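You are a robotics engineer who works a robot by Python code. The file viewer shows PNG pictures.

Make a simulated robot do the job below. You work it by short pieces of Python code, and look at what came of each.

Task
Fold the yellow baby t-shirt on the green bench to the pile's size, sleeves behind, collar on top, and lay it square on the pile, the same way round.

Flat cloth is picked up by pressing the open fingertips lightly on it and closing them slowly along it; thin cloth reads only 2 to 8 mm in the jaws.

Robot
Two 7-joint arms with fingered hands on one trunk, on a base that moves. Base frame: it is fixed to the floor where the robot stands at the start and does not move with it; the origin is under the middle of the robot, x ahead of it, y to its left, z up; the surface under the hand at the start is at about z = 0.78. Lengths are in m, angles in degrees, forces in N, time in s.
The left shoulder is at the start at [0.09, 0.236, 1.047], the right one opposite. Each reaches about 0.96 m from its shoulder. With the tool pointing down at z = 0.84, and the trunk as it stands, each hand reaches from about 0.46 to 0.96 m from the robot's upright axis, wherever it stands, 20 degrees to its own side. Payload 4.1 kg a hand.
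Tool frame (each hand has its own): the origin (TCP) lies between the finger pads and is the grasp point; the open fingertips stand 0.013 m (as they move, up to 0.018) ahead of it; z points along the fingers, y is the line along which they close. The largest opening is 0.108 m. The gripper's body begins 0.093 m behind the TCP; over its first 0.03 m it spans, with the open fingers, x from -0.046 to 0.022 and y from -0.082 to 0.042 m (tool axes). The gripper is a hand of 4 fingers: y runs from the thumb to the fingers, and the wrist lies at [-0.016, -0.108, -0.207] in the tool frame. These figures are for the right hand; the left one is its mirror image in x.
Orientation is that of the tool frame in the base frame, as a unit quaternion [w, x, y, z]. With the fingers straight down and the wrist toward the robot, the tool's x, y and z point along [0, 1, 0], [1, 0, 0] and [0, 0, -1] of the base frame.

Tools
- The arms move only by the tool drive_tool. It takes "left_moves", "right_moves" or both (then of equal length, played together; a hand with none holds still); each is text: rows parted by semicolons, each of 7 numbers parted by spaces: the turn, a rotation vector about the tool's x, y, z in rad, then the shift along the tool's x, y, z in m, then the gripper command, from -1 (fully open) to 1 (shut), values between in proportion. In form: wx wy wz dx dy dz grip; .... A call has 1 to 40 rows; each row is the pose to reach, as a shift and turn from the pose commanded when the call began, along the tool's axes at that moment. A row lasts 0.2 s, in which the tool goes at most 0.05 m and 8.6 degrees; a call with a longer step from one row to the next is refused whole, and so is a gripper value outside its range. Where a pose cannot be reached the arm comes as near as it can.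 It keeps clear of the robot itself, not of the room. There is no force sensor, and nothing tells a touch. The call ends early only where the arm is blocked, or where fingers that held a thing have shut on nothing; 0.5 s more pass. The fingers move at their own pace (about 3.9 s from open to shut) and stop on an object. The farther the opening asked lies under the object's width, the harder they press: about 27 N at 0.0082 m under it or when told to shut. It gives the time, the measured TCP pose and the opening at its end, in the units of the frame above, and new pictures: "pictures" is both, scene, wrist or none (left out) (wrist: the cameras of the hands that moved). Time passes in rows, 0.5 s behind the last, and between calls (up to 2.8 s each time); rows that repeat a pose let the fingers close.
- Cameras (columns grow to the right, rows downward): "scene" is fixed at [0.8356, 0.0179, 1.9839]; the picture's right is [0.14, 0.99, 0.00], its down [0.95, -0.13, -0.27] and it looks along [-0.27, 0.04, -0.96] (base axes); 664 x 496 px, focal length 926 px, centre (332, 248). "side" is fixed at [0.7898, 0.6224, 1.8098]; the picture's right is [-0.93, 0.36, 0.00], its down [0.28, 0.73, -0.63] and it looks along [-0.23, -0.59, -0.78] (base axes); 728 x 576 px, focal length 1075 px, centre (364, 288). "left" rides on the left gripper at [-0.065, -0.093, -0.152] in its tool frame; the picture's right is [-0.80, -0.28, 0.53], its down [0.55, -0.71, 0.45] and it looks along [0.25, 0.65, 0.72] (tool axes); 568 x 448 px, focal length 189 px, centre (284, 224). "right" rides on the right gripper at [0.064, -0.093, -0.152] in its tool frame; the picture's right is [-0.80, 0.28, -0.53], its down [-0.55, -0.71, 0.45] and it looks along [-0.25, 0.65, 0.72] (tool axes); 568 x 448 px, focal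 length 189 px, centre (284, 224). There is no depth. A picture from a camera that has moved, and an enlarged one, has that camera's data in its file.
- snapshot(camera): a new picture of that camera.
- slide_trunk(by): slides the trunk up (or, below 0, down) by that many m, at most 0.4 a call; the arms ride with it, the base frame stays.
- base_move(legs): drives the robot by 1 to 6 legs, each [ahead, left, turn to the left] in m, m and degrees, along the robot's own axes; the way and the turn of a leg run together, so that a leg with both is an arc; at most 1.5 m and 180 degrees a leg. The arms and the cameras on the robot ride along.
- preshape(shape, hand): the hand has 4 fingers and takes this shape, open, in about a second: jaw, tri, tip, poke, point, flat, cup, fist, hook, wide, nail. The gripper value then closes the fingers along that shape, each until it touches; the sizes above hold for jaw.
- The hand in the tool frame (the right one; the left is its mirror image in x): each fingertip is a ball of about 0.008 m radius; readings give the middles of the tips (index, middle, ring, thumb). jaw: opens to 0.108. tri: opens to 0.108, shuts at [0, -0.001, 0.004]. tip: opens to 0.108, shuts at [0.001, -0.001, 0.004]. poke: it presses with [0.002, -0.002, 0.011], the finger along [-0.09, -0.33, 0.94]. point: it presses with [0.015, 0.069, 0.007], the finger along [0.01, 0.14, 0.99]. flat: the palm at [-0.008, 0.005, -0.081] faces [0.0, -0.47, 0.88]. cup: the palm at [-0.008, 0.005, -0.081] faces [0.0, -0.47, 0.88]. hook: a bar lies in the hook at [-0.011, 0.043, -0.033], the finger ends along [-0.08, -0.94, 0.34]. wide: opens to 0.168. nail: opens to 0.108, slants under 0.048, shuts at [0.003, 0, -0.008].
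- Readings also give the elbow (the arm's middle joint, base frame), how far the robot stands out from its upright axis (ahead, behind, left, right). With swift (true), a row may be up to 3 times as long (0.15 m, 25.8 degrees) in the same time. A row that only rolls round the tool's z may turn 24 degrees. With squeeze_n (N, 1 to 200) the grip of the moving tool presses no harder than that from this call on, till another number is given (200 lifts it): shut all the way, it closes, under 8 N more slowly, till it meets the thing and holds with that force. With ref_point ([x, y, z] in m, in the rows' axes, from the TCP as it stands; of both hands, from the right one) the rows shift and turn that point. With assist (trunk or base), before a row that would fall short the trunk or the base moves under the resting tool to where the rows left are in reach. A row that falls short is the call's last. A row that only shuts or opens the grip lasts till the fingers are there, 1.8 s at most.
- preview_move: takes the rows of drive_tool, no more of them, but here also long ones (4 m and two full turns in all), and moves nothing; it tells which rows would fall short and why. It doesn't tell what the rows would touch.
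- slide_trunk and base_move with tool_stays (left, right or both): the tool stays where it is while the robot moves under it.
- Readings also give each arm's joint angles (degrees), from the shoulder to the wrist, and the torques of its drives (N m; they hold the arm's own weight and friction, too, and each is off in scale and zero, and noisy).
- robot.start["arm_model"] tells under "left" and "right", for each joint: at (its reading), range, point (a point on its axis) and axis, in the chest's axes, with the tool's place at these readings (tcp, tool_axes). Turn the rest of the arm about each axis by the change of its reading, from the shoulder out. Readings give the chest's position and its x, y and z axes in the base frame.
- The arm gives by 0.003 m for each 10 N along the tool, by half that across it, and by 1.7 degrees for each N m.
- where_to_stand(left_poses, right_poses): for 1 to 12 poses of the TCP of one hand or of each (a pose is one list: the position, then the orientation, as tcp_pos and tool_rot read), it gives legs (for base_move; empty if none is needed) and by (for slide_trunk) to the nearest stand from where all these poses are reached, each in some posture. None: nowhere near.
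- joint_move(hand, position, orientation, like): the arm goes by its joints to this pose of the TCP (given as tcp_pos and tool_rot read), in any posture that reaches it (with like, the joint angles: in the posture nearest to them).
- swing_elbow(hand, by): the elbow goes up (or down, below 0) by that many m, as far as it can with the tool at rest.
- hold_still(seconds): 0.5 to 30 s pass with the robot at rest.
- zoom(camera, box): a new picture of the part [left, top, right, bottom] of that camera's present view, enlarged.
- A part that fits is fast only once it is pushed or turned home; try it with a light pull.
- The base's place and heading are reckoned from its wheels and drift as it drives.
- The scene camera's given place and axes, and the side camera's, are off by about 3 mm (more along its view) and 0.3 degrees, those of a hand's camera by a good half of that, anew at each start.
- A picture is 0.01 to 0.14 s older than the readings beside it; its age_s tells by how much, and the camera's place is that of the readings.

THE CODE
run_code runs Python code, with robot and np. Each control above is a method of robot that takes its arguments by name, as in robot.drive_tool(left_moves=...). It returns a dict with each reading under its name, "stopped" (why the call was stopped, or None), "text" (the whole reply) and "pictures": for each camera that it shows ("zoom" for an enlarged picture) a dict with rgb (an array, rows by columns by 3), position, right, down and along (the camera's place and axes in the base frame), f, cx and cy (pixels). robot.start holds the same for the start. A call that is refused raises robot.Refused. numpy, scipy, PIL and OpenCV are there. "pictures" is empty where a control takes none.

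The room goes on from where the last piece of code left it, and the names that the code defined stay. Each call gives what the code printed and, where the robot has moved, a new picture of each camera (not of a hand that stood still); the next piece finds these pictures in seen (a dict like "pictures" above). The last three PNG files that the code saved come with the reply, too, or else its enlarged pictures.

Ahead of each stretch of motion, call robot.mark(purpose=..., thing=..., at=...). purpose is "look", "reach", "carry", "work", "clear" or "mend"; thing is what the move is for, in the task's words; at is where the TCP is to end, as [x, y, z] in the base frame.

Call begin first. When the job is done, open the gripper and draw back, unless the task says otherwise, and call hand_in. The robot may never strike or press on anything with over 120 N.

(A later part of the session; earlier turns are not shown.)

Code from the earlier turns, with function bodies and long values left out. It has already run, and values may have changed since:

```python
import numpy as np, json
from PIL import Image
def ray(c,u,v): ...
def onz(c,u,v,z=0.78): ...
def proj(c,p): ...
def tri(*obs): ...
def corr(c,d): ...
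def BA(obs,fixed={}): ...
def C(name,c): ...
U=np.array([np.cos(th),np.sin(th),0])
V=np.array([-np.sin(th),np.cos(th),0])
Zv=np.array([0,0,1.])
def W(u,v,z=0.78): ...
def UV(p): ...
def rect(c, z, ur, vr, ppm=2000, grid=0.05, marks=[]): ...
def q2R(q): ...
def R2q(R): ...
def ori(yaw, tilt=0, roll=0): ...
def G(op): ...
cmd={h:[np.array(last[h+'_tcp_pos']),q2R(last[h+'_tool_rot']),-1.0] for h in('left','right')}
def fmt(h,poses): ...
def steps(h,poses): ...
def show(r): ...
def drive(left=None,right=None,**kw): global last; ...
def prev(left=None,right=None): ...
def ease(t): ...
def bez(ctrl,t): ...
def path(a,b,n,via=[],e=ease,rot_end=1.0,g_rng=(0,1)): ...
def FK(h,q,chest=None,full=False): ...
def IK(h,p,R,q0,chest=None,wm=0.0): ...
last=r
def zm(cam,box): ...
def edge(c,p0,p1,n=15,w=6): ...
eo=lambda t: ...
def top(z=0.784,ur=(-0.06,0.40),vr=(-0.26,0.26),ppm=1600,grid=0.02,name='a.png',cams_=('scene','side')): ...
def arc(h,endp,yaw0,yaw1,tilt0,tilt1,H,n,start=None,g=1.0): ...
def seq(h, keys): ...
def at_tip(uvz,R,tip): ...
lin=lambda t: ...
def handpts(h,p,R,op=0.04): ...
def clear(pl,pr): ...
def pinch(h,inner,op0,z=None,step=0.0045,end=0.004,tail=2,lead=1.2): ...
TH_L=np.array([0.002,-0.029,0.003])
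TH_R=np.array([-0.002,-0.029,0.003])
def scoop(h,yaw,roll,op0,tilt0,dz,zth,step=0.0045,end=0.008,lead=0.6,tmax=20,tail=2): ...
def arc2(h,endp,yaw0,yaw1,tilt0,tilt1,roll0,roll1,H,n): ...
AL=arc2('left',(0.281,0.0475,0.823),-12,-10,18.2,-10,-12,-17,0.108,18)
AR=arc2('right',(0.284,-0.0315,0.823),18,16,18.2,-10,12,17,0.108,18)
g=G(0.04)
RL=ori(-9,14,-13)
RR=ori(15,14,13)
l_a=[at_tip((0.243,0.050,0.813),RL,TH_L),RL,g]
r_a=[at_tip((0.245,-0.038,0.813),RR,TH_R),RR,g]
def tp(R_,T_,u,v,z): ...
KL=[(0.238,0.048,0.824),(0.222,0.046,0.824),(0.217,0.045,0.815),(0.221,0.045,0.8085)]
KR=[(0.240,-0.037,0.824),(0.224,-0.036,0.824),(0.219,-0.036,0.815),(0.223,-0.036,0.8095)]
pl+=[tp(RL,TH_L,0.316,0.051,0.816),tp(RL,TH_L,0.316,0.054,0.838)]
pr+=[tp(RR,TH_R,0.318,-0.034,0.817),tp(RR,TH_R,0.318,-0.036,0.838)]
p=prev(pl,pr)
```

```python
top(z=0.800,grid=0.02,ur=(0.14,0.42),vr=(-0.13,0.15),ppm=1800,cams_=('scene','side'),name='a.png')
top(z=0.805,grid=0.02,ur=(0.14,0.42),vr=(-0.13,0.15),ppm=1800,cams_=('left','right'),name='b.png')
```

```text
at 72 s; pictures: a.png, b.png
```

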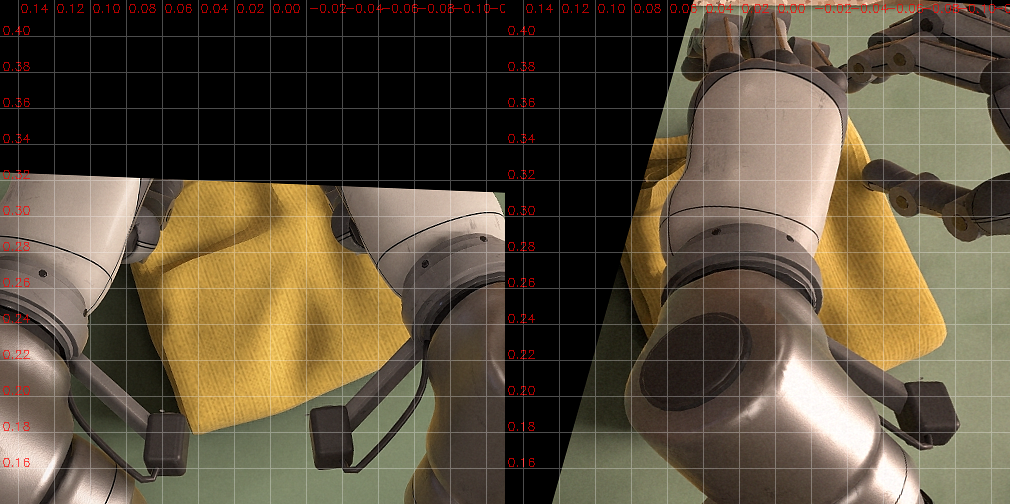

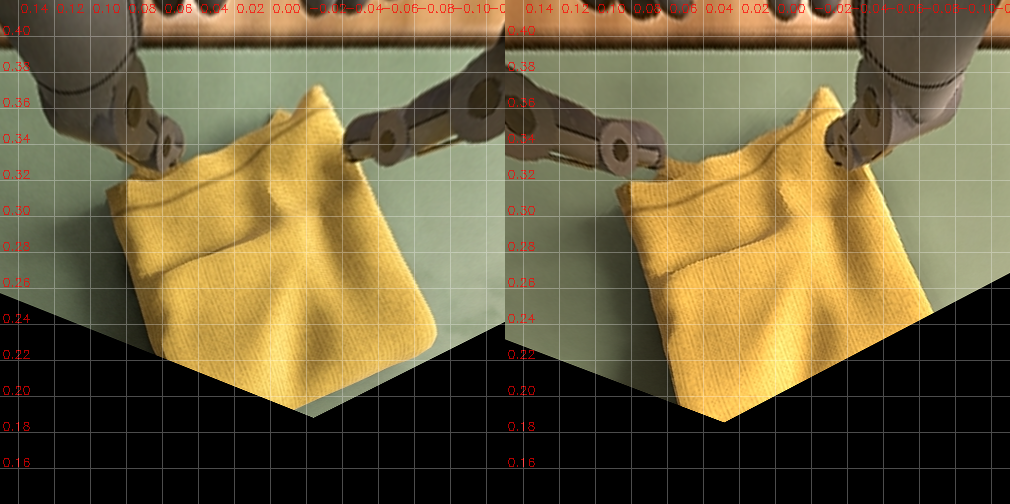

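```python
g=G(0.047);yw=22
RR=ori(yw,16,0);TH_R=np.array([-0.002,-0.0315,0.003])
rt=at_tip((0.1845,-0.0285,0.7885),RR,TH_R);print(UV(rt))
r1=[rt+[0,0,0.03],RR,g]
pr=path(cmd['right'],r1,11,via=[W(0.30,-0.03,0.885),W(0.213,-0.02,0.875)])+[[rt+[0,0,z_],RR,g] for z_ in(0.016,0.006,0.0)]
l1=[W(0.10,0.17,0.93),ori(-42,0,0),G(0.04)]
pl=path(cmd['left'],l1,14,via=[W(0.31,0.13,0.92)])
print(steps('left',pl),steps('right',pr),clear(pl,pr))
later=[[W(0.225,-0.012,0.80),ori(22,32),1],[W(0.25,0.0,0.90),ori(22,15),1],[W(0.25,-0.02,1.0),ori(25,0),1],[W(0.18,-0.2,1.06),ori(55,0),1],[W(0.093,-0.40,1.05),ori(90,-5),1],
 [W(0.093,-0.38,1.0),ori(90,-15),1],[W(0.093,-0.31,0.93),ori(90,-35),1],[W(0.093,-0.26,0.865),ori(90,-55),1],[W(0.093,-0.19,0.88),ori(90,-55),-0.2]]
p=prev(pl+[pl[-1]]*len(later),pr+later)
q=np.array(last['right_joint angles'])
for x in later:
    q,e=IK('right',x[0],x[1],q);print(q.round(0),round(e,1),FK('right',q,None,True)[2][3].round(2))
```

```text
[ 0.2111 -0.0156  0.8001]
(np.float64(0.028039877950925142), np.float64(3.2529561610878335)) (np.float64(0.01941655251250055), np.float64(1.4993852230215545)) [0.033 0.043 0.051 0.06  0.068 0.076 0.081 0.086 0.094 0.1   0.107 0.116
 0.123 0.119]
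every row is in reach
left fingertips at the last pose, as now bent (base frame): [[0.636, 0.216, 0.927], [0.649, 0.228, 0.927], [0.664, 0.24, 0.931], [0.607, 0.264, 0.928]]
right fingertips at the last pose, as now bent (base frame): [[0.577, -0.103, 0.855], [0.595, -0.104, 0.855], [0.614, -0.102, 0.857], [0.586, -0.134, 0.901]]
[ 57.  27. -67.  98.  -4. -62.  77.] 0.0 [ 0.42 -0.33  0.87]
[ 79.  30. -69.  93.  36. -69.  69.] 0.0 [ 0.47 -0.31  1.01]
[ 98.  33. -73.  82.  73. -71.  54.] 0.0 [ 0.46 -0.29  1.15]
[ 93.  62. -61. 101. 100. -69.  13.] 0.0 [ 0.38 -0.46  1.16]
[ 85.  82. -53.  99. 130. -87. -40.] 0.0 [ 0.28 -0.55  1.16]
[ 91.  80. -67. 106. 123. -82. -36.] 0.0 [ 0.29 -0.54  1.17]
[103.  65. -89. 112. 110. -79. -20.] 0.0 [ 0.37 -0.46  1.2 ]
[ 107.   45. -103.  107.  104.  -83.   -9.] 0.0 [ 0.43 -0.35  1.2 ]
[ 110.   36. -102.   99.  110.  -83.   -8.] 0.0 [ 0.44 -0.28  1.21]
at 72 s; pictures: scene, side
```

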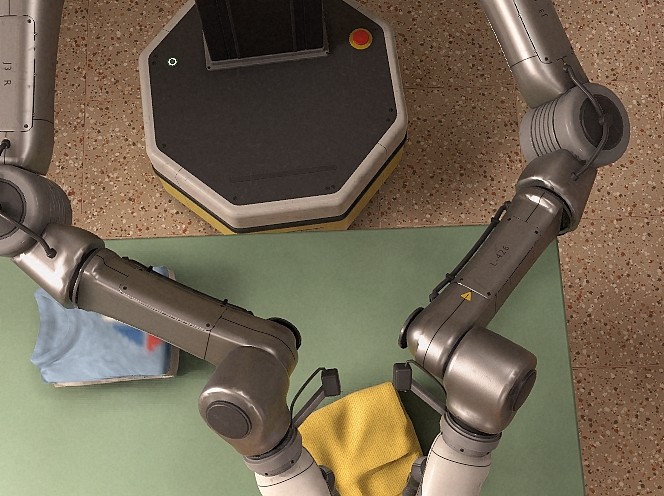

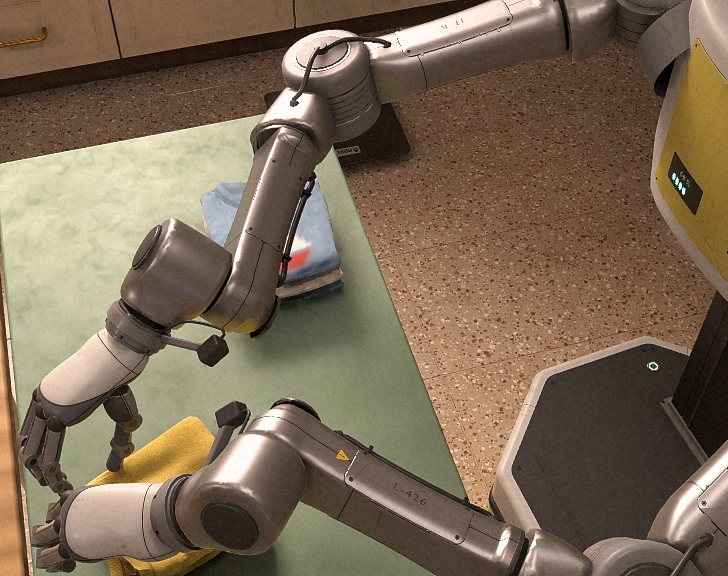

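```python
robot.mark(purpose='reach',thing='fold of the folded yellow t-shirt',at=[float(x) for x in rt])
pr=path(cmd['right'],[rt+[0,0,0.025],RR,g],13,via=[W(0.30,-0.03,0.885),W(0.213,-0.02,0.875)])
pl=path(cmd['left'],l1,13,via=[W(0.31,0.13,0.92)])
r=drive(pl,pr)
top(z=0.797,grid=0.02,ur=(0.14,0.42),vr=(-0.13,0.15),ppm=2000,cams_=('scene','side','left'),name='a.png')
a=zm('left',[300,100,500,258]);Image.fromarray(a['rgb']).save('b.png')
```

```text
left uvz [0.0992 0.1696 0.9314] err mm [-0.9 -0.3  1.4] rot err 0.26 open 0.0388
   q [56.8, 68.0, -34.3, 117.2, 85.9, -73.3, 11.4] tau [19.24, 10.47, 8.84, -0.13, -1.19, 0.56, 0.14] elbow [0.316, 0.544, 1.02]
   tips uvz [[0.1141, 0.1448, 0.9278], [0.1256, 0.158, 0.9276], [0.1383, 0.1717, 0.9315], [0.0794, 0.1893, 0.9282]]
right uvz [ 0.2117 -0.0156  0.8241] err mm [ 0.7 -0.1 -1. ] rot err 0.22 open 0.0465
   q [69.8, 31.4, -71.2, 101.8, 24.5, -70.5, 75.2] tau [24.84, 5.88, 11.68, 1.5, -1.35, 0.45, 0.09] elbow [0.449, -0.333, 0.956]
   tips uvz [[0.2366, 0.0042, 0.829], [0.2439, -0.0127, 0.8283], [0.2504, -0.03, 0.8327], [0.1861, -0.0295, 0.813]]
stopped None clock 75.1 chest [0.0048, 0.0011, 1.0391]
at 75 s; pictures: scene, right, left, side, a.png, b.png
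```

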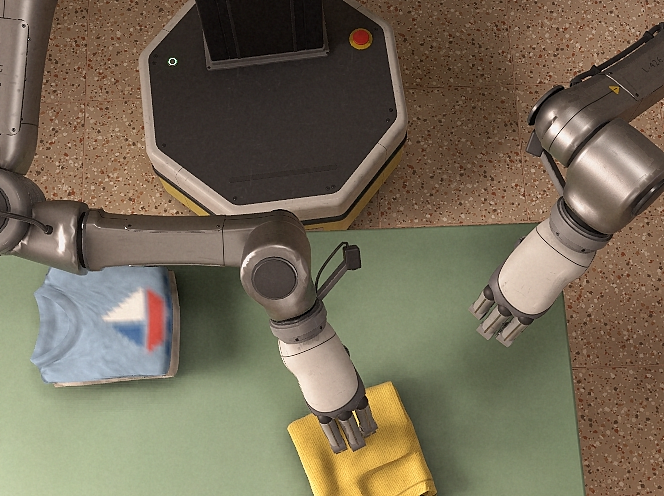

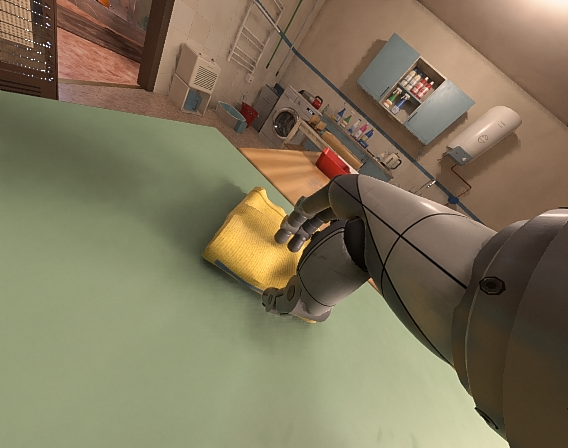

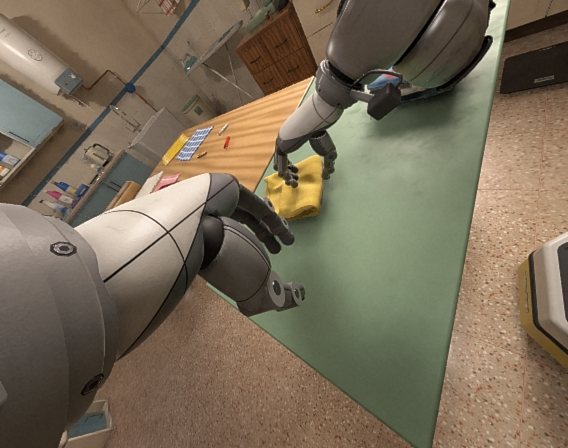

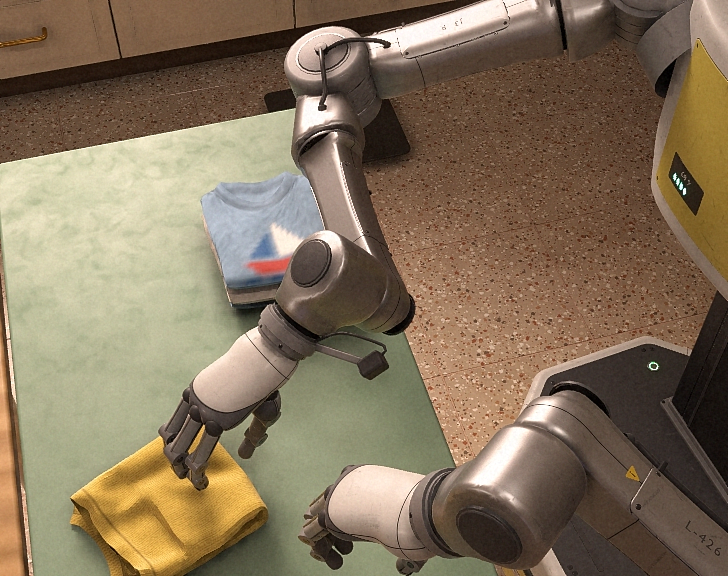

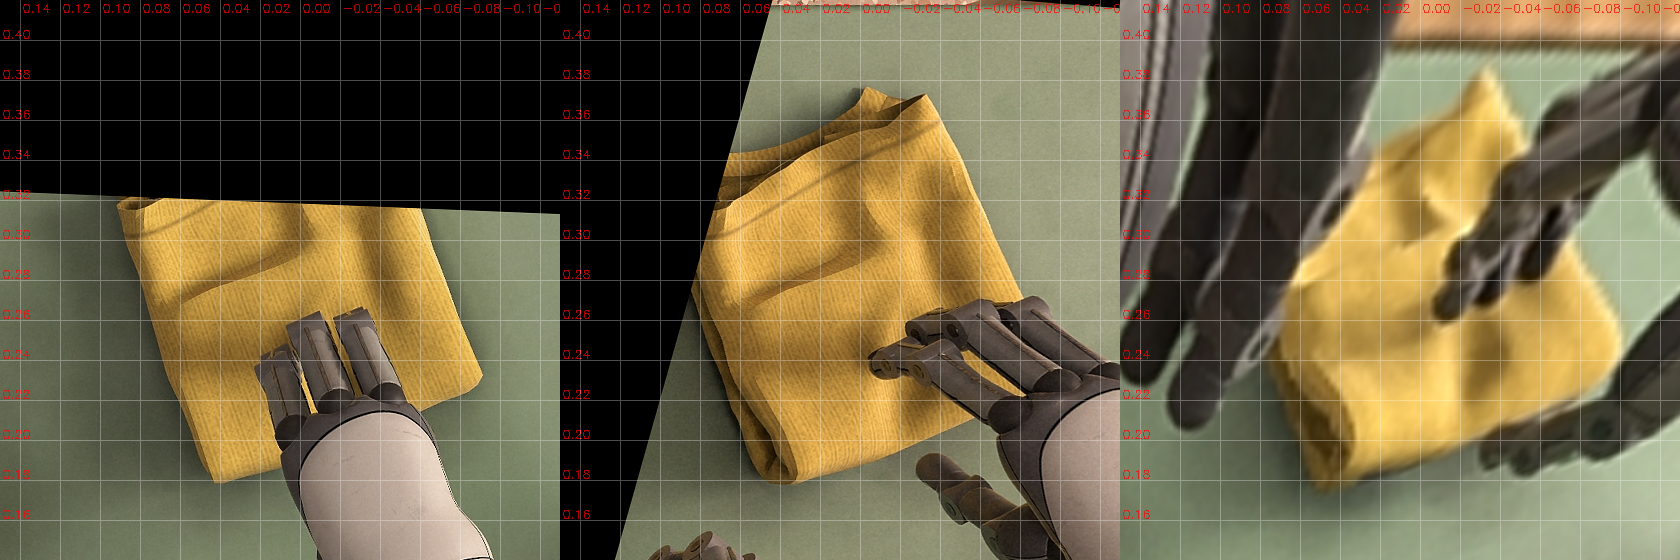

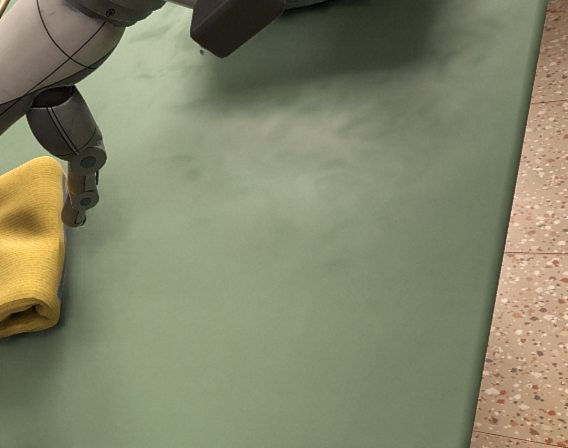

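```python
pr=[[rt+[0,0,z_],RR,g] for z_ in(0.014,0.005,0.0)]
save=cmd['right'];cmd['right']=pr[-1]
sc_=scoop('right',22,0,0.047,16,0.0165,0.7885,step=0.0042,end=0.014,tmax=31,tail=2)
cmd['right']=save
print(steps('right',pr+sc_))
q=np.array(last['right_joint angles'])
for x in (pr[-1],sc_[-1]):
    q,e=IK('right',x[0],x[1],q);print(q.round(0),[UV(y).round(3) for y in FK('right',q,None,True)[2][3:]])
robot.mark(purpose='reach',thing='fold of the folded yellow t-shirt',at=[float(x) for x in sc_[-1][0]])
r=drive(right=pr+sc_,squeeze_n=12)
a=zm('right',[180,180,380,338]);b=zm('side',[130,400,330,576]);c=zm('left',[250,120,370,230])
```

```text
(np.float64(0.01100000000000001), np.float64(3.180098002646796))
[ 69.  31. -75. 100.  23. -67.  78.] [array([-0.023, -0.418,  0.952]), array([ 0.014, -0.316,  0.935]), array([ 0.068, -0.091,  0.969]), array([ 0.108, -0.074,  0.936])]
[ 61.  29. -72.  97.  -1. -62.  82.] [array([-0.045, -0.423,  0.894]), array([-0.004, -0.322,  0.875]), array([ 0.047, -0.099,  0.92 ]), array([ 0.095, -0.08 ,  0.9  ])]
left uvz [0.0988 0.1701 0.9313] err mm [-1.2  0.2  1.3] rot err 0.16 open 0.0388
   q [56.8, 68.0, -34.4, 117.1, 85.9, -73.3, 11.4] tau [19.03, 10.35, 9.23, 0.63, -1.22, 0.64, 0.2] elbow [0.317, 0.544, 1.02]
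   tips uvz [[0.1138, 0.1452, 0.9277], [0.1252, 0.1585, 0.9274], [0.1379, 0.1722, 0.9314], [0.0791, 0.1898, 0.9281]]
right uvz [ 0.2261 -0.0095  0.7986] err mm [-0.1  0.  -0.2] rot err 0.31 open 0.0095
   q [61.1, 29.8, -73.1, 98.3, -1.3, -62.2, 83.2] tau [20.66, 6.15, 9.56, 1.79, -1.01, 0.18, 0.14] elbow [0.426, -0.339, 0.899]
   tips uvz [[0.2337, 0.0039, 0.8009], [0.2411, -0.0139, 0.8006], [0.2446, -0.0315, 0.8025], [0.2208, -0.0087, 0.7946]]
stopped None clock 78.8 chest [0.0042, 0.0017, 1.0396]
at 79 s; pictures: scene, right, side, 163_zoom.png, 164_zoom.png, 165_zoom.png
```

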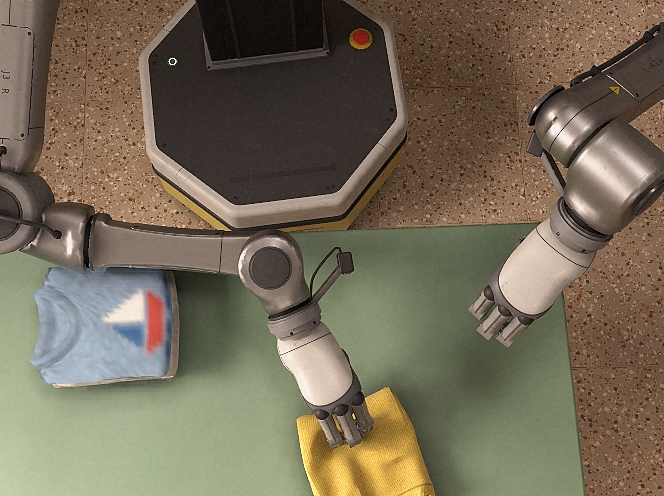

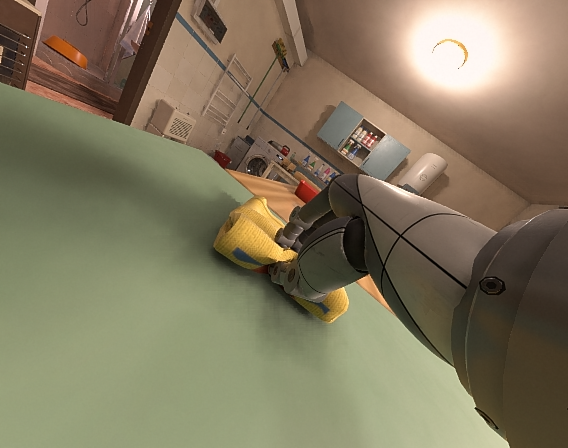

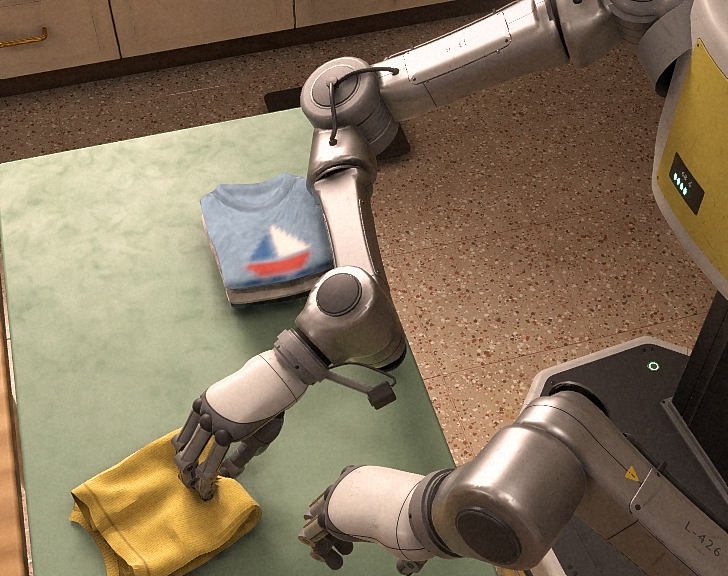

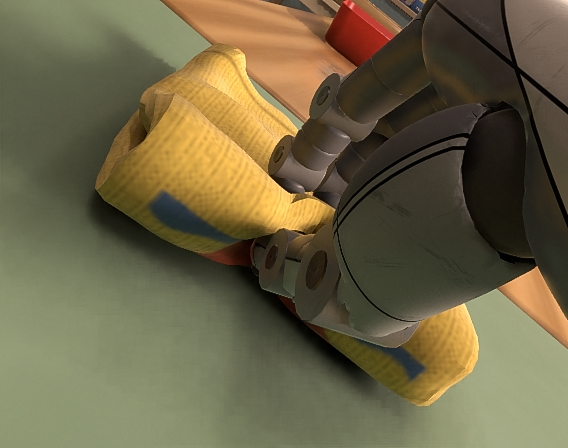

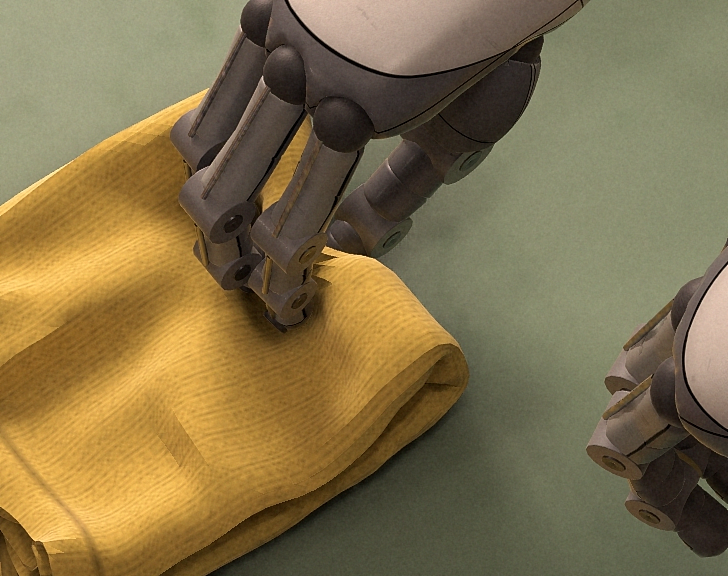

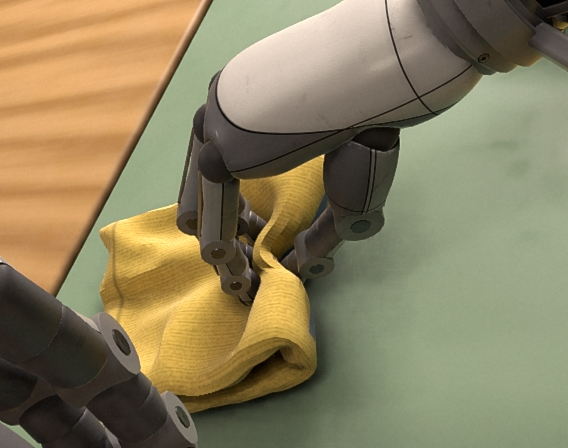

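```python
ax=U*np.cos(np.radians(22))+V*np.sin(np.radians(22));p0=cmd['right'][0]
b_=[p0+ax*0.03+Zv*0.20,ori(22,0),1.0]
pr=path(cmd['right'],b_,13,via=[p0+ax*0.02+Zv*0.09])
print(steps('right',pr))
robot.mark(purpose='carry',thing='folded yellow t-shirt',at=[float(x) for x in b_[0]])
r=drive(right=pr)
a=zm('left',[220,60,400,202]);b=zm('scene',[10,230,230,410]);c=zm('side',[170,150,390,330])
```

```text
(np.float64(0.019478464345455502), np.float64(2.9772416932180255))
left uvz [0.099  0.1698 0.9313] err mm [-1.  -0.1  1.3] rot err 0.16 open 0.0388
   q [56.8, 68.0, -34.3, 117.3, 85.9, -73.3, 11.4] tau [18.62, 10.86, 8.88, 0.55, -1.28, 0.58, 0.18] elbow [0.316, 0.544, 1.021]
   tips uvz [[0.114, 0.145, 0.9277], [0.1255, 0.1582, 0.9274], [0.1382, 0.1719, 0.9314], [0.0793, 0.1895, 0.9281]]
right uvz [0.2538 0.0018 0.9987] err mm [-0.2  0.  -0.1] rot err 0.27 open 0.0088
   q [93.1, 26.9, -62.4, 78.6, 63.4, -79.7, 53.8] tau [27.16, 7.54, 10.67, -0.85, -1.31, 0.67, 0.07] elbow [0.472, -0.258, 1.106]
   tips uvz [[0.261, 0.013, 0.9939], [0.2681, -0.0035, 0.9948], [0.2706, -0.0208, 0.9979], [0.2464, 0.0, 0.9976]]
stopped None clock 82.6 chest [0.005, 0.0015, 1.0395]
at 83 s; pictures: scene, right, side, 168_zoom.png, 169_zoom.png, 170_zoom.png
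```

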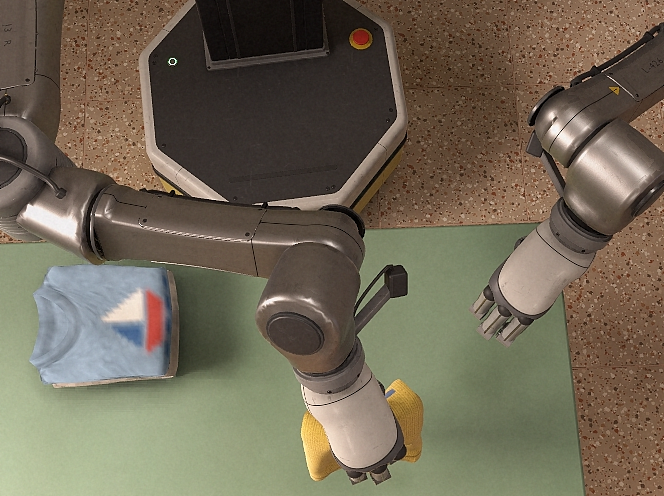

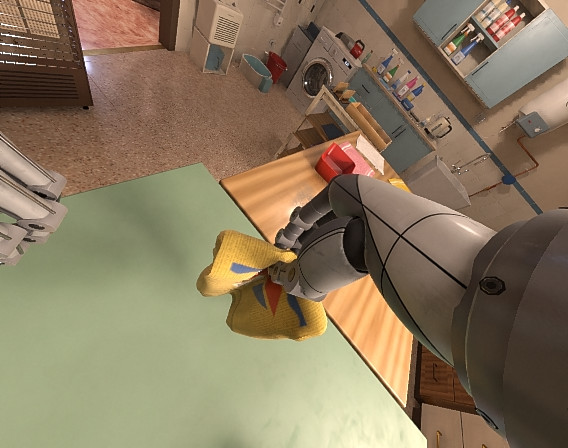

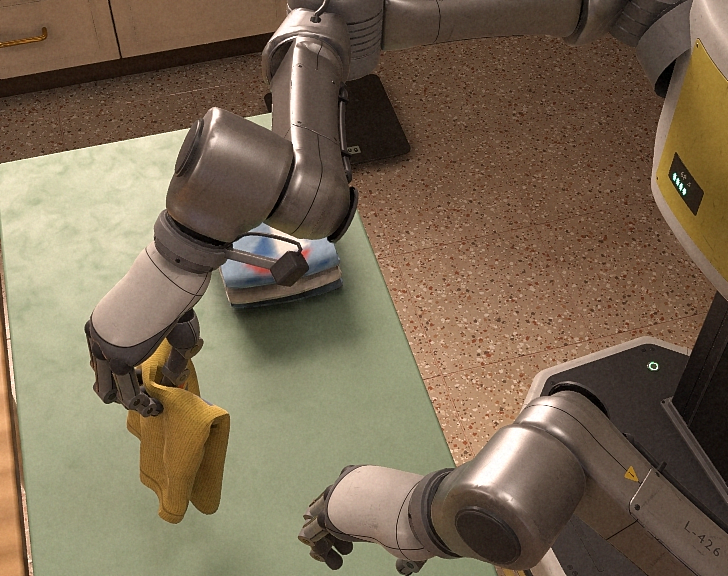

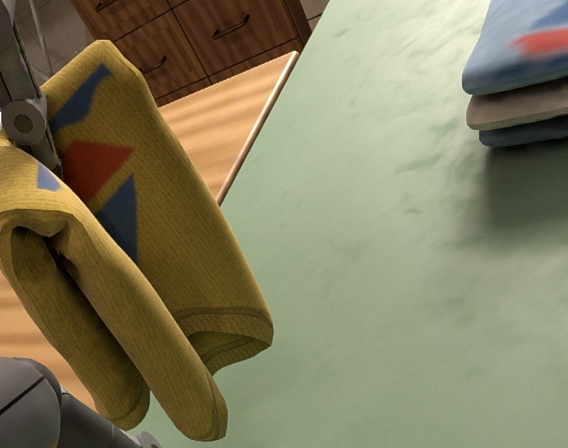

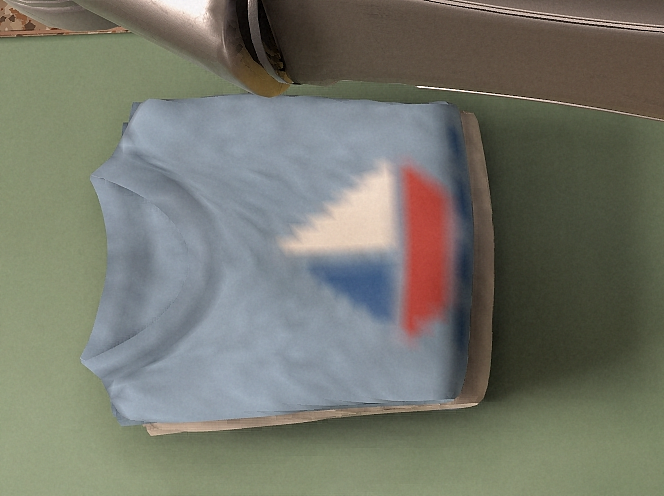

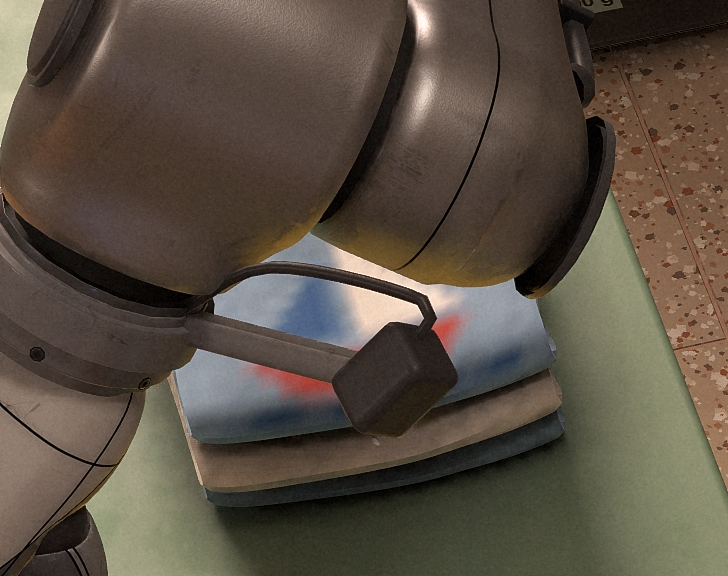

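```python
b_=[W(0.094,-0.345,1.02),ori(90,-25),1.0]
pr=path(cmd['right'],b_,20,via=[W(0.19,-0.15,1.05)])
print(steps('right',pr))
p=prev(right=pr)
if not any('short' in k for k in p):
    robot.mark(purpose='carry',thing='folded yellow t-shirt',at=[float(x) for x in W(0.094,-0.265,0.86)])
    r=drive(right=pr)
    a=zm('left',[300,20,460,146]);b=zm('right',[150,190,400,390]);c=zm('side',[150,90,400,330])
```

```text
(np.float64(0.024142428764539314), np.float64(4.486509963751138))
every row is in reach
right fingertips at the last pose, as now bent (base frame): [[0.565, -0.261, 1.012], [0.583, -0.263, 1.012], [0.599, -0.267, 1.016], [0.57, -0.277, 1.021]]
left uvz [0.0993 0.1691 0.9313] err mm [-0.8 -0.8  1.3] rot err 0.16 open 0.0388
   q [56.7, 68.0, -34.3, 117.1, 85.9, -73.2, 11.3] tau [18.97, 10.83, 8.76, 0.77, -1.19, 0.65, 0.18] elbow [0.316, 0.544, 1.02]
   tips uvz [[0.1143, 0.1443, 0.9277], [0.1257, 0.1575, 0.9274], [0.1384, 0.1712, 0.9314], [0.0795, 0.1888, 0.9281]]
right uvz [ 0.0938 -0.3457  1.0197] err mm [-0.2 -0.7 -0.3] rot err 0.25 open 0.008
   q [80.9, 67.0, -44.7, 106.9, 110.6, -102.0, -21.1] tau [21.27, 6.73, 10.1, -2.72, -0.6, 0.34, 0.09] elbow [0.356, -0.505, 1.121]
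   tips uvz [[0.0862, -0.3378, 1.0108], [0.1041, -0.3373, 1.0114], [0.1211, -0.3398, 1.016], [0.0921, -0.3518, 1.0203]]
stopped None clock 88.0 chest [0.0045, 0.0002, 1.0396]
at 88 s; pictures: scene, right, side, 174_zoom.png, 175_zoom.png, 176_zoom.png
```

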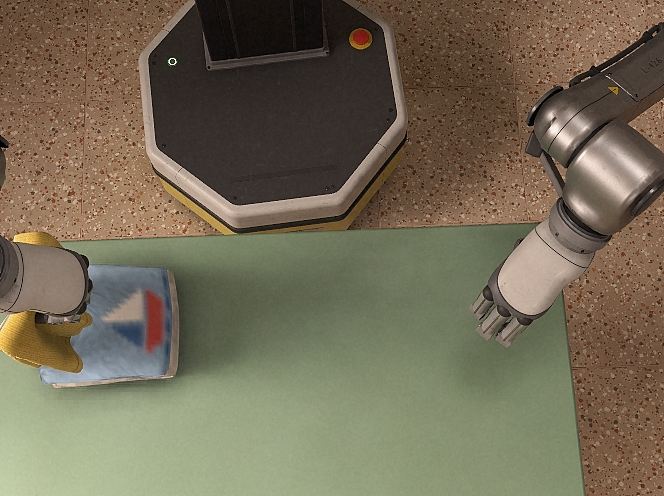

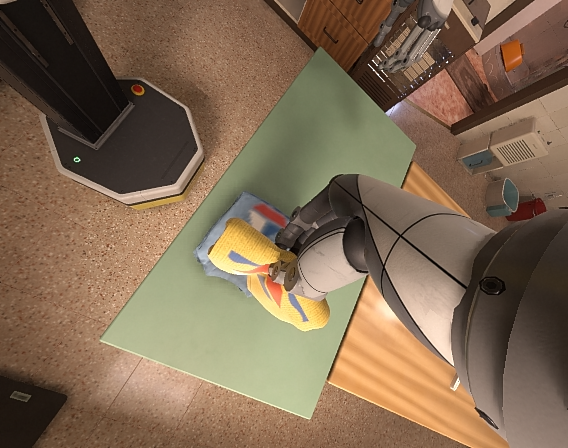

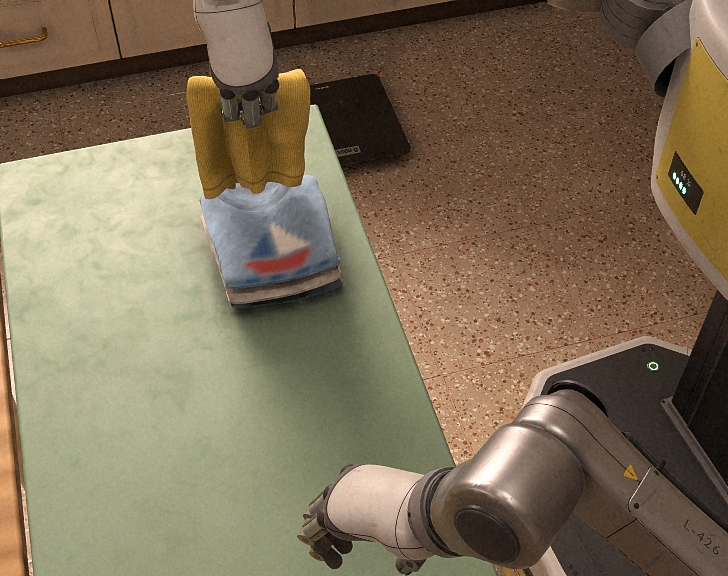

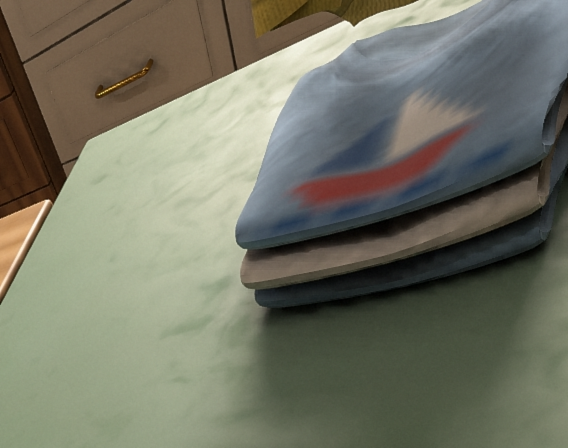

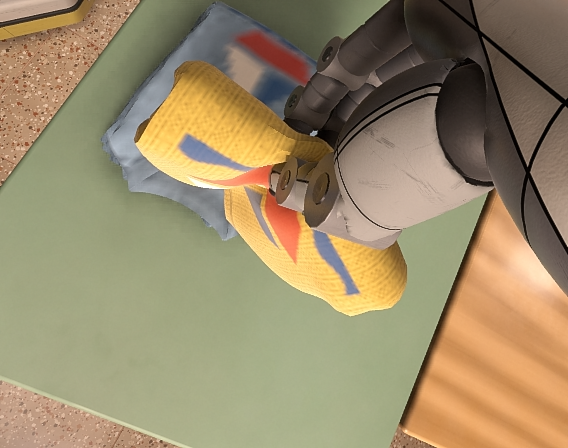

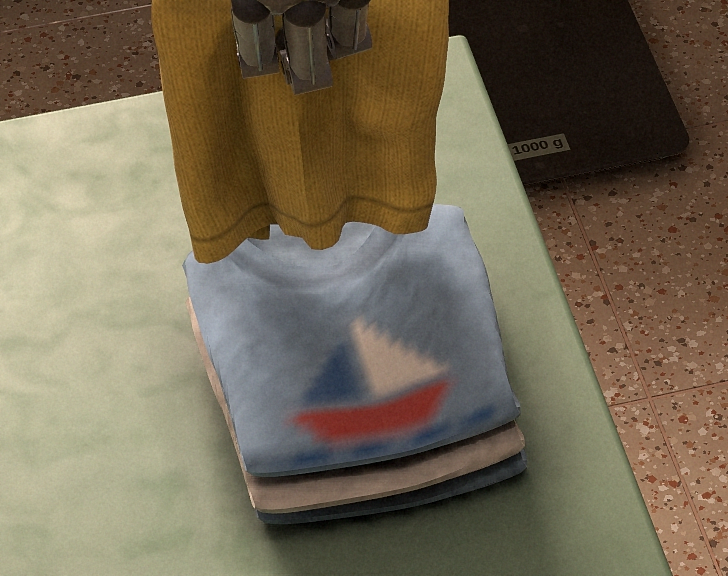

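```python
za=zm('scene',[0,220,200,400]);zb=zm('side',[160,50,340,230]);zc=zm('left',[330,0,450,80])
```

```text
at 90 s; pictures: 178_zoom.png, 179_zoom.png, 180_zoom.png
```

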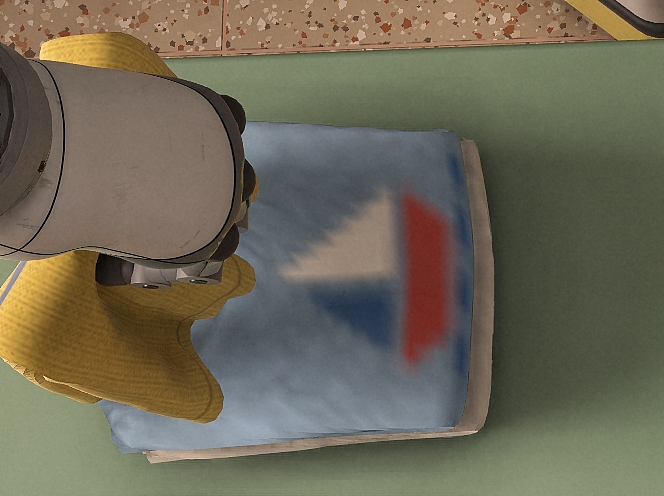

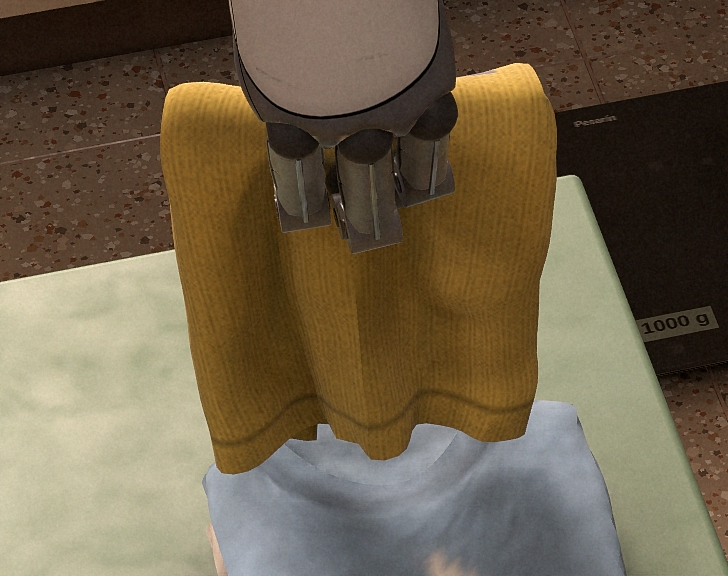

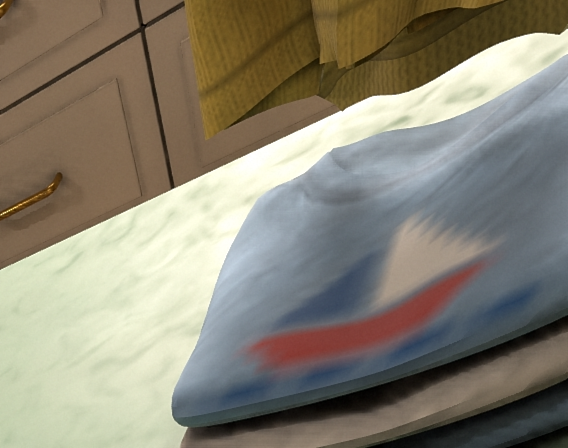

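```python
def T(*o):
    p,e=tri(*[(C(n,c),u,v) for n,c,u,v in o]);return UV(p).round(4),e
print('hem far',T(('scene',za,218,416),('side',zb,222,473)),T(('scene',za,218,416),('side',zb,222,473),('left',zc,207,139)))
print('hem mid',T(('scene',za,254,285),('side',zb,383,459)),T(('scene',za,254,285),('side',zb,383,459),('left',zc,340,68)))
print('fold near',T(('scene',za,45,38),('side',zb,528,64)))
print('fold far',T(('scene',za,0,350),('side',zb,175,86)))
for z_ in(0.87,0.88):print('hem near',UV(onz(C('side',zb),526,437,z_)))
```

```text
hem far (array([ 0.1634, -0.3316,  0.8887]), [0.0007, 0.0007]) (array([ 0.1636, -0.3315,  0.8888]), [0.0009, 0.0005, 0.0004])
hem mid (array([ 0.1068, -0.3165,  0.8948]), [0.0005, 0.0005]) (array([ 0.1081, -0.3148,  0.8972]), [0.001, 0.0017, 0.002])
fold near (array([ 0.0323, -0.3683,  1.0226]), [0.001, 0.001])
fold far (array([ 0.1563, -0.3751,  1.0343]), [0.0004, 0.0004])
hem near [ 0.0482 -0.3371  0.87  ]
hem near [ 0.0501 -0.3275  0.88  ]
at 90 s; pictures: none, as the robot has not moved
```

```python
from scipy.interpolate import CubicSpline
K=np.array([[0.094,-0.345,1.02,-25,0],[0.090,-0.405,1.005,-27,1.5],[0.087,-0.438,0.978,-30,3],[0.087,-0.425,0.962,-33,3],[0.088,-0.385,0.955,-38,3],[0.090,-0.34,0.936,-45,2],[0.092,-0.305,0.908,-51,1]])
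tk=np.array([0,3,6,8,11,14,17]);cs=CubicSpline(tk,K,bc_type='natural')
pr=[[W(*cs(t)[:3]),ori(90,cs(t)[3],cs(t)[4]),1.0] for t in range(1,18)]
print(steps('right',pr))
p=prev(right=pr+[[W(0.093,-0.265,0.868),ori(90,-58),1.0]])
if not any('short' in k for k in p):
    r=drive(right=pr)
    za=zm('scene',[0,220,220,400]);zb=zm('side',[150,110,390,330]);zc=zm('right',[130,180,400,393])
```

```text
(np.float64(0.021381435112307084), np.float64(2.4377130205985944))
every row is in reach
right fingertips at the last pose, as now bent (base frame): [[0.571, -0.187, 0.857], [0.589, -0.189, 0.856], [0.606, -0.19, 0.861], [0.577, -0.195, 0.872]]
left uvz [0.0994 0.1695 0.9311] err mm [-0.7 -0.4  1.1] rot err 0.16 open 0.0388
   q [56.7, 68.0, -34.3, 117.2, 85.9, -73.2, 11.3] tau [18.57, 10.85, 9.3, 1.05, -1.13, 0.68, 0.16] elbow [0.316, 0.544, 1.021]
   tips uvz [[0.1143, 0.1447, 0.9275], [0.1258, 0.1579, 0.9272], [0.1385, 0.1716, 0.9312], [0.0796, 0.1892, 0.9279]]
right uvz [ 0.0919 -0.3054  0.9083] err mm [-0.1 -0.4  0.3] rot err 0.2 open 0.0077
   q [91.0, 55.2, -76.3, 110.7, 98.5, -100.4, -10.1] tau [22.13, 6.37, 10.68, -1.99, -0.9, -0.05, 0.03] elbow [0.412, -0.431, 1.136]
   tips uvz [[0.0836, -0.3012, 0.8989], [0.1021, -0.302, 0.8992], [0.1191, -0.3021, 0.9021], [0.091, -0.3109, 0.9121]]
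stopped None clock 94.2 chest [0.0049, 0.0008, 1.0398]
at 94 s; pictures: scene, right, side, 183_zoom.png, 184_zoom.png, 185_zoom.png
```

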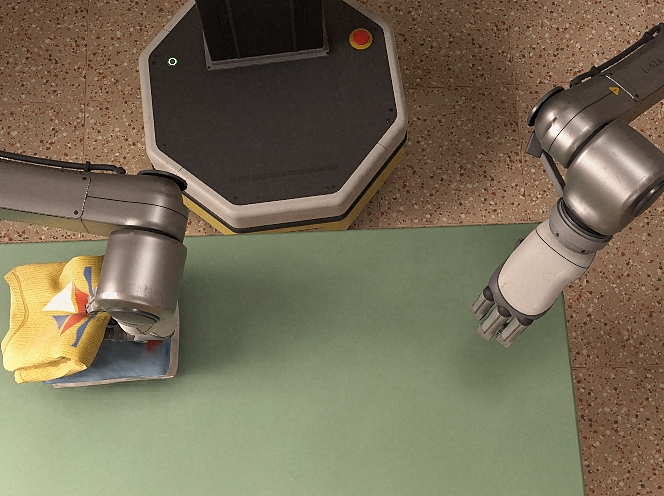

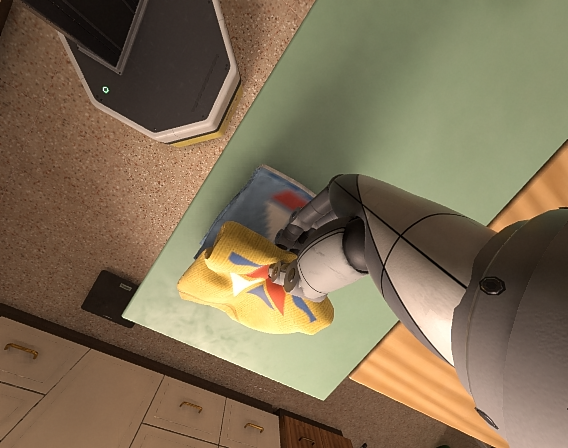

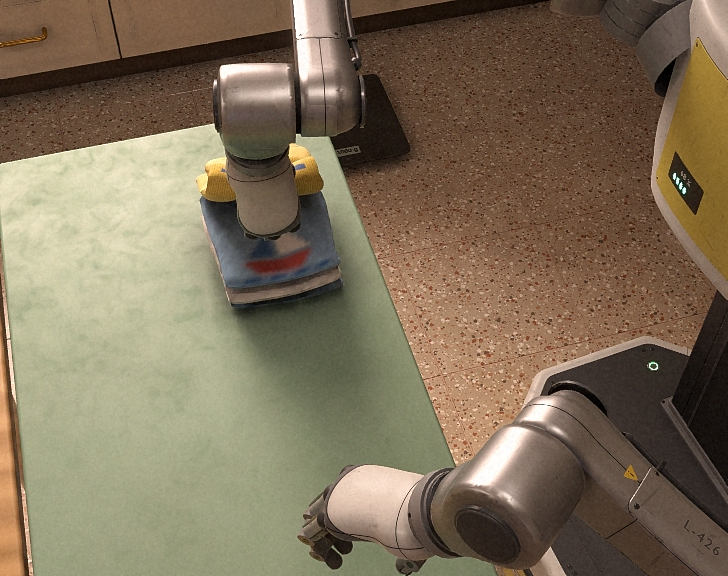

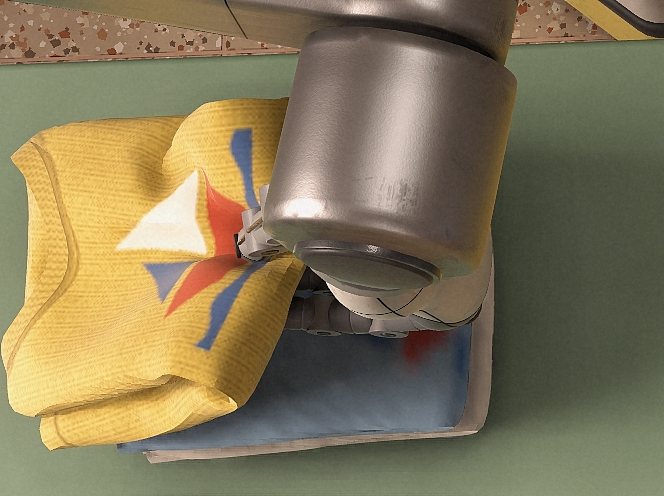

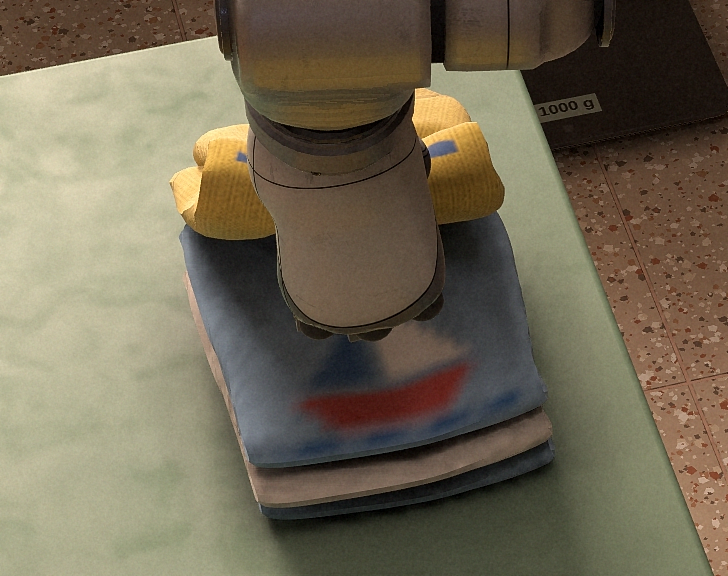

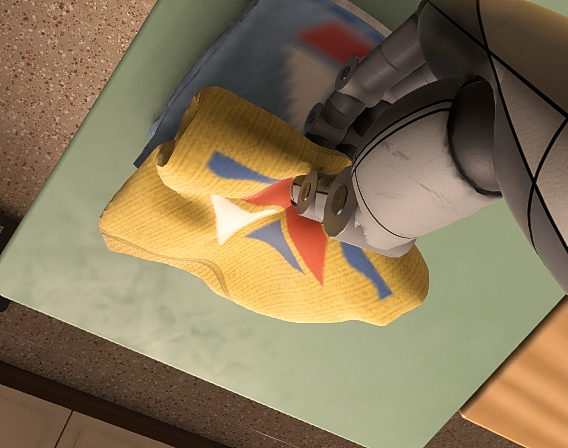

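```python
for n_,uv in[('collar near',(10,158)),('collar far',(2,355)),('shoulder far',(12,412)),('shoulder near',(50,127)),('hem far',(45,447)),('fold far',(238,404)),('pile far sh',(118,450))]:
    print(n_,[UV(onz(C('scene',za),*uv,z_)).round(4) for z_ in(0.83,0.85,0.87,0.92)])
print(T(('scene',za,117,250),('right',zc,226,245)),T(('scene',za,10,158),('right',zc,101,243)),T(('scene',za,166,316),('right',zc,322,284)),T(('scene',za,203,172),('right',zc,243,180)))
Image.fromarray(rect(C('scene',za),0.845,(-0.02,0.2),(-0.47,-0.2),3000,0.02)).save('a.png')
```

```text
collar near [array([ 0.0292, -0.4485,  0.83  ]), array([ 0.0344, -0.4414,  0.85  ]), array([ 0.0396, -0.4342,  0.87  ]), array([ 0.0526, -0.4163,  0.92  ])]
collar far [array([ 0.1218, -0.4471,  0.83  ]), array([ 0.1254, -0.44  ,  0.85  ]), array([ 0.129 , -0.4328,  0.87  ]), array([ 0.138, -0.415,  0.92 ])]
shoulder far [array([ 0.1481, -0.4411,  0.83  ]), array([ 0.1513, -0.4341,  0.85  ]), array([ 0.1544, -0.427 ,  0.87  ]), array([ 0.1623, -0.4094,  0.92  ])]
shoulder near [array([ 0.015 , -0.4307,  0.83  ]), array([ 0.0204, -0.4238,  0.85  ]), array([ 0.0259, -0.4169,  0.87  ]), array([ 0.0395, -0.3998,  0.92  ])]
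hem far [array([ 0.1646, -0.4253,  0.83  ]), array([ 0.1675, -0.4186,  0.85  ]), array([ 0.1703, -0.4118,  0.87  ]), array([ 0.1775, -0.3949,  0.92  ])]
fold far [array([ 0.1487, -0.3387,  0.83  ]), array([ 0.1518, -0.3335,  0.85  ]), array([ 0.155 , -0.3282,  0.87  ]), array([ 0.1628, -0.3151,  0.92  ])]
pile far sh [array([ 0.1673, -0.3923,  0.83  ]), array([ 0.1701, -0.3861,  0.85  ]), array([ 0.173 , -0.3799,  0.87  ]), array([ 0.18  , -0.3644,  0.92  ])]
(array([ 0.0858, -0.3815,  0.8755]), [0.0011, 0.0011]) (array([ 0.0291, -0.4477,  0.8345]), [0.0013, 0.0013]) (array([ 0.124 , -0.3469,  0.918 ]), [0.0003, 0.0003]) (array([ 0.0629, -0.3298,  0.9116]), [0.006, 0.006])
at 94 s; pictures: a.png
```

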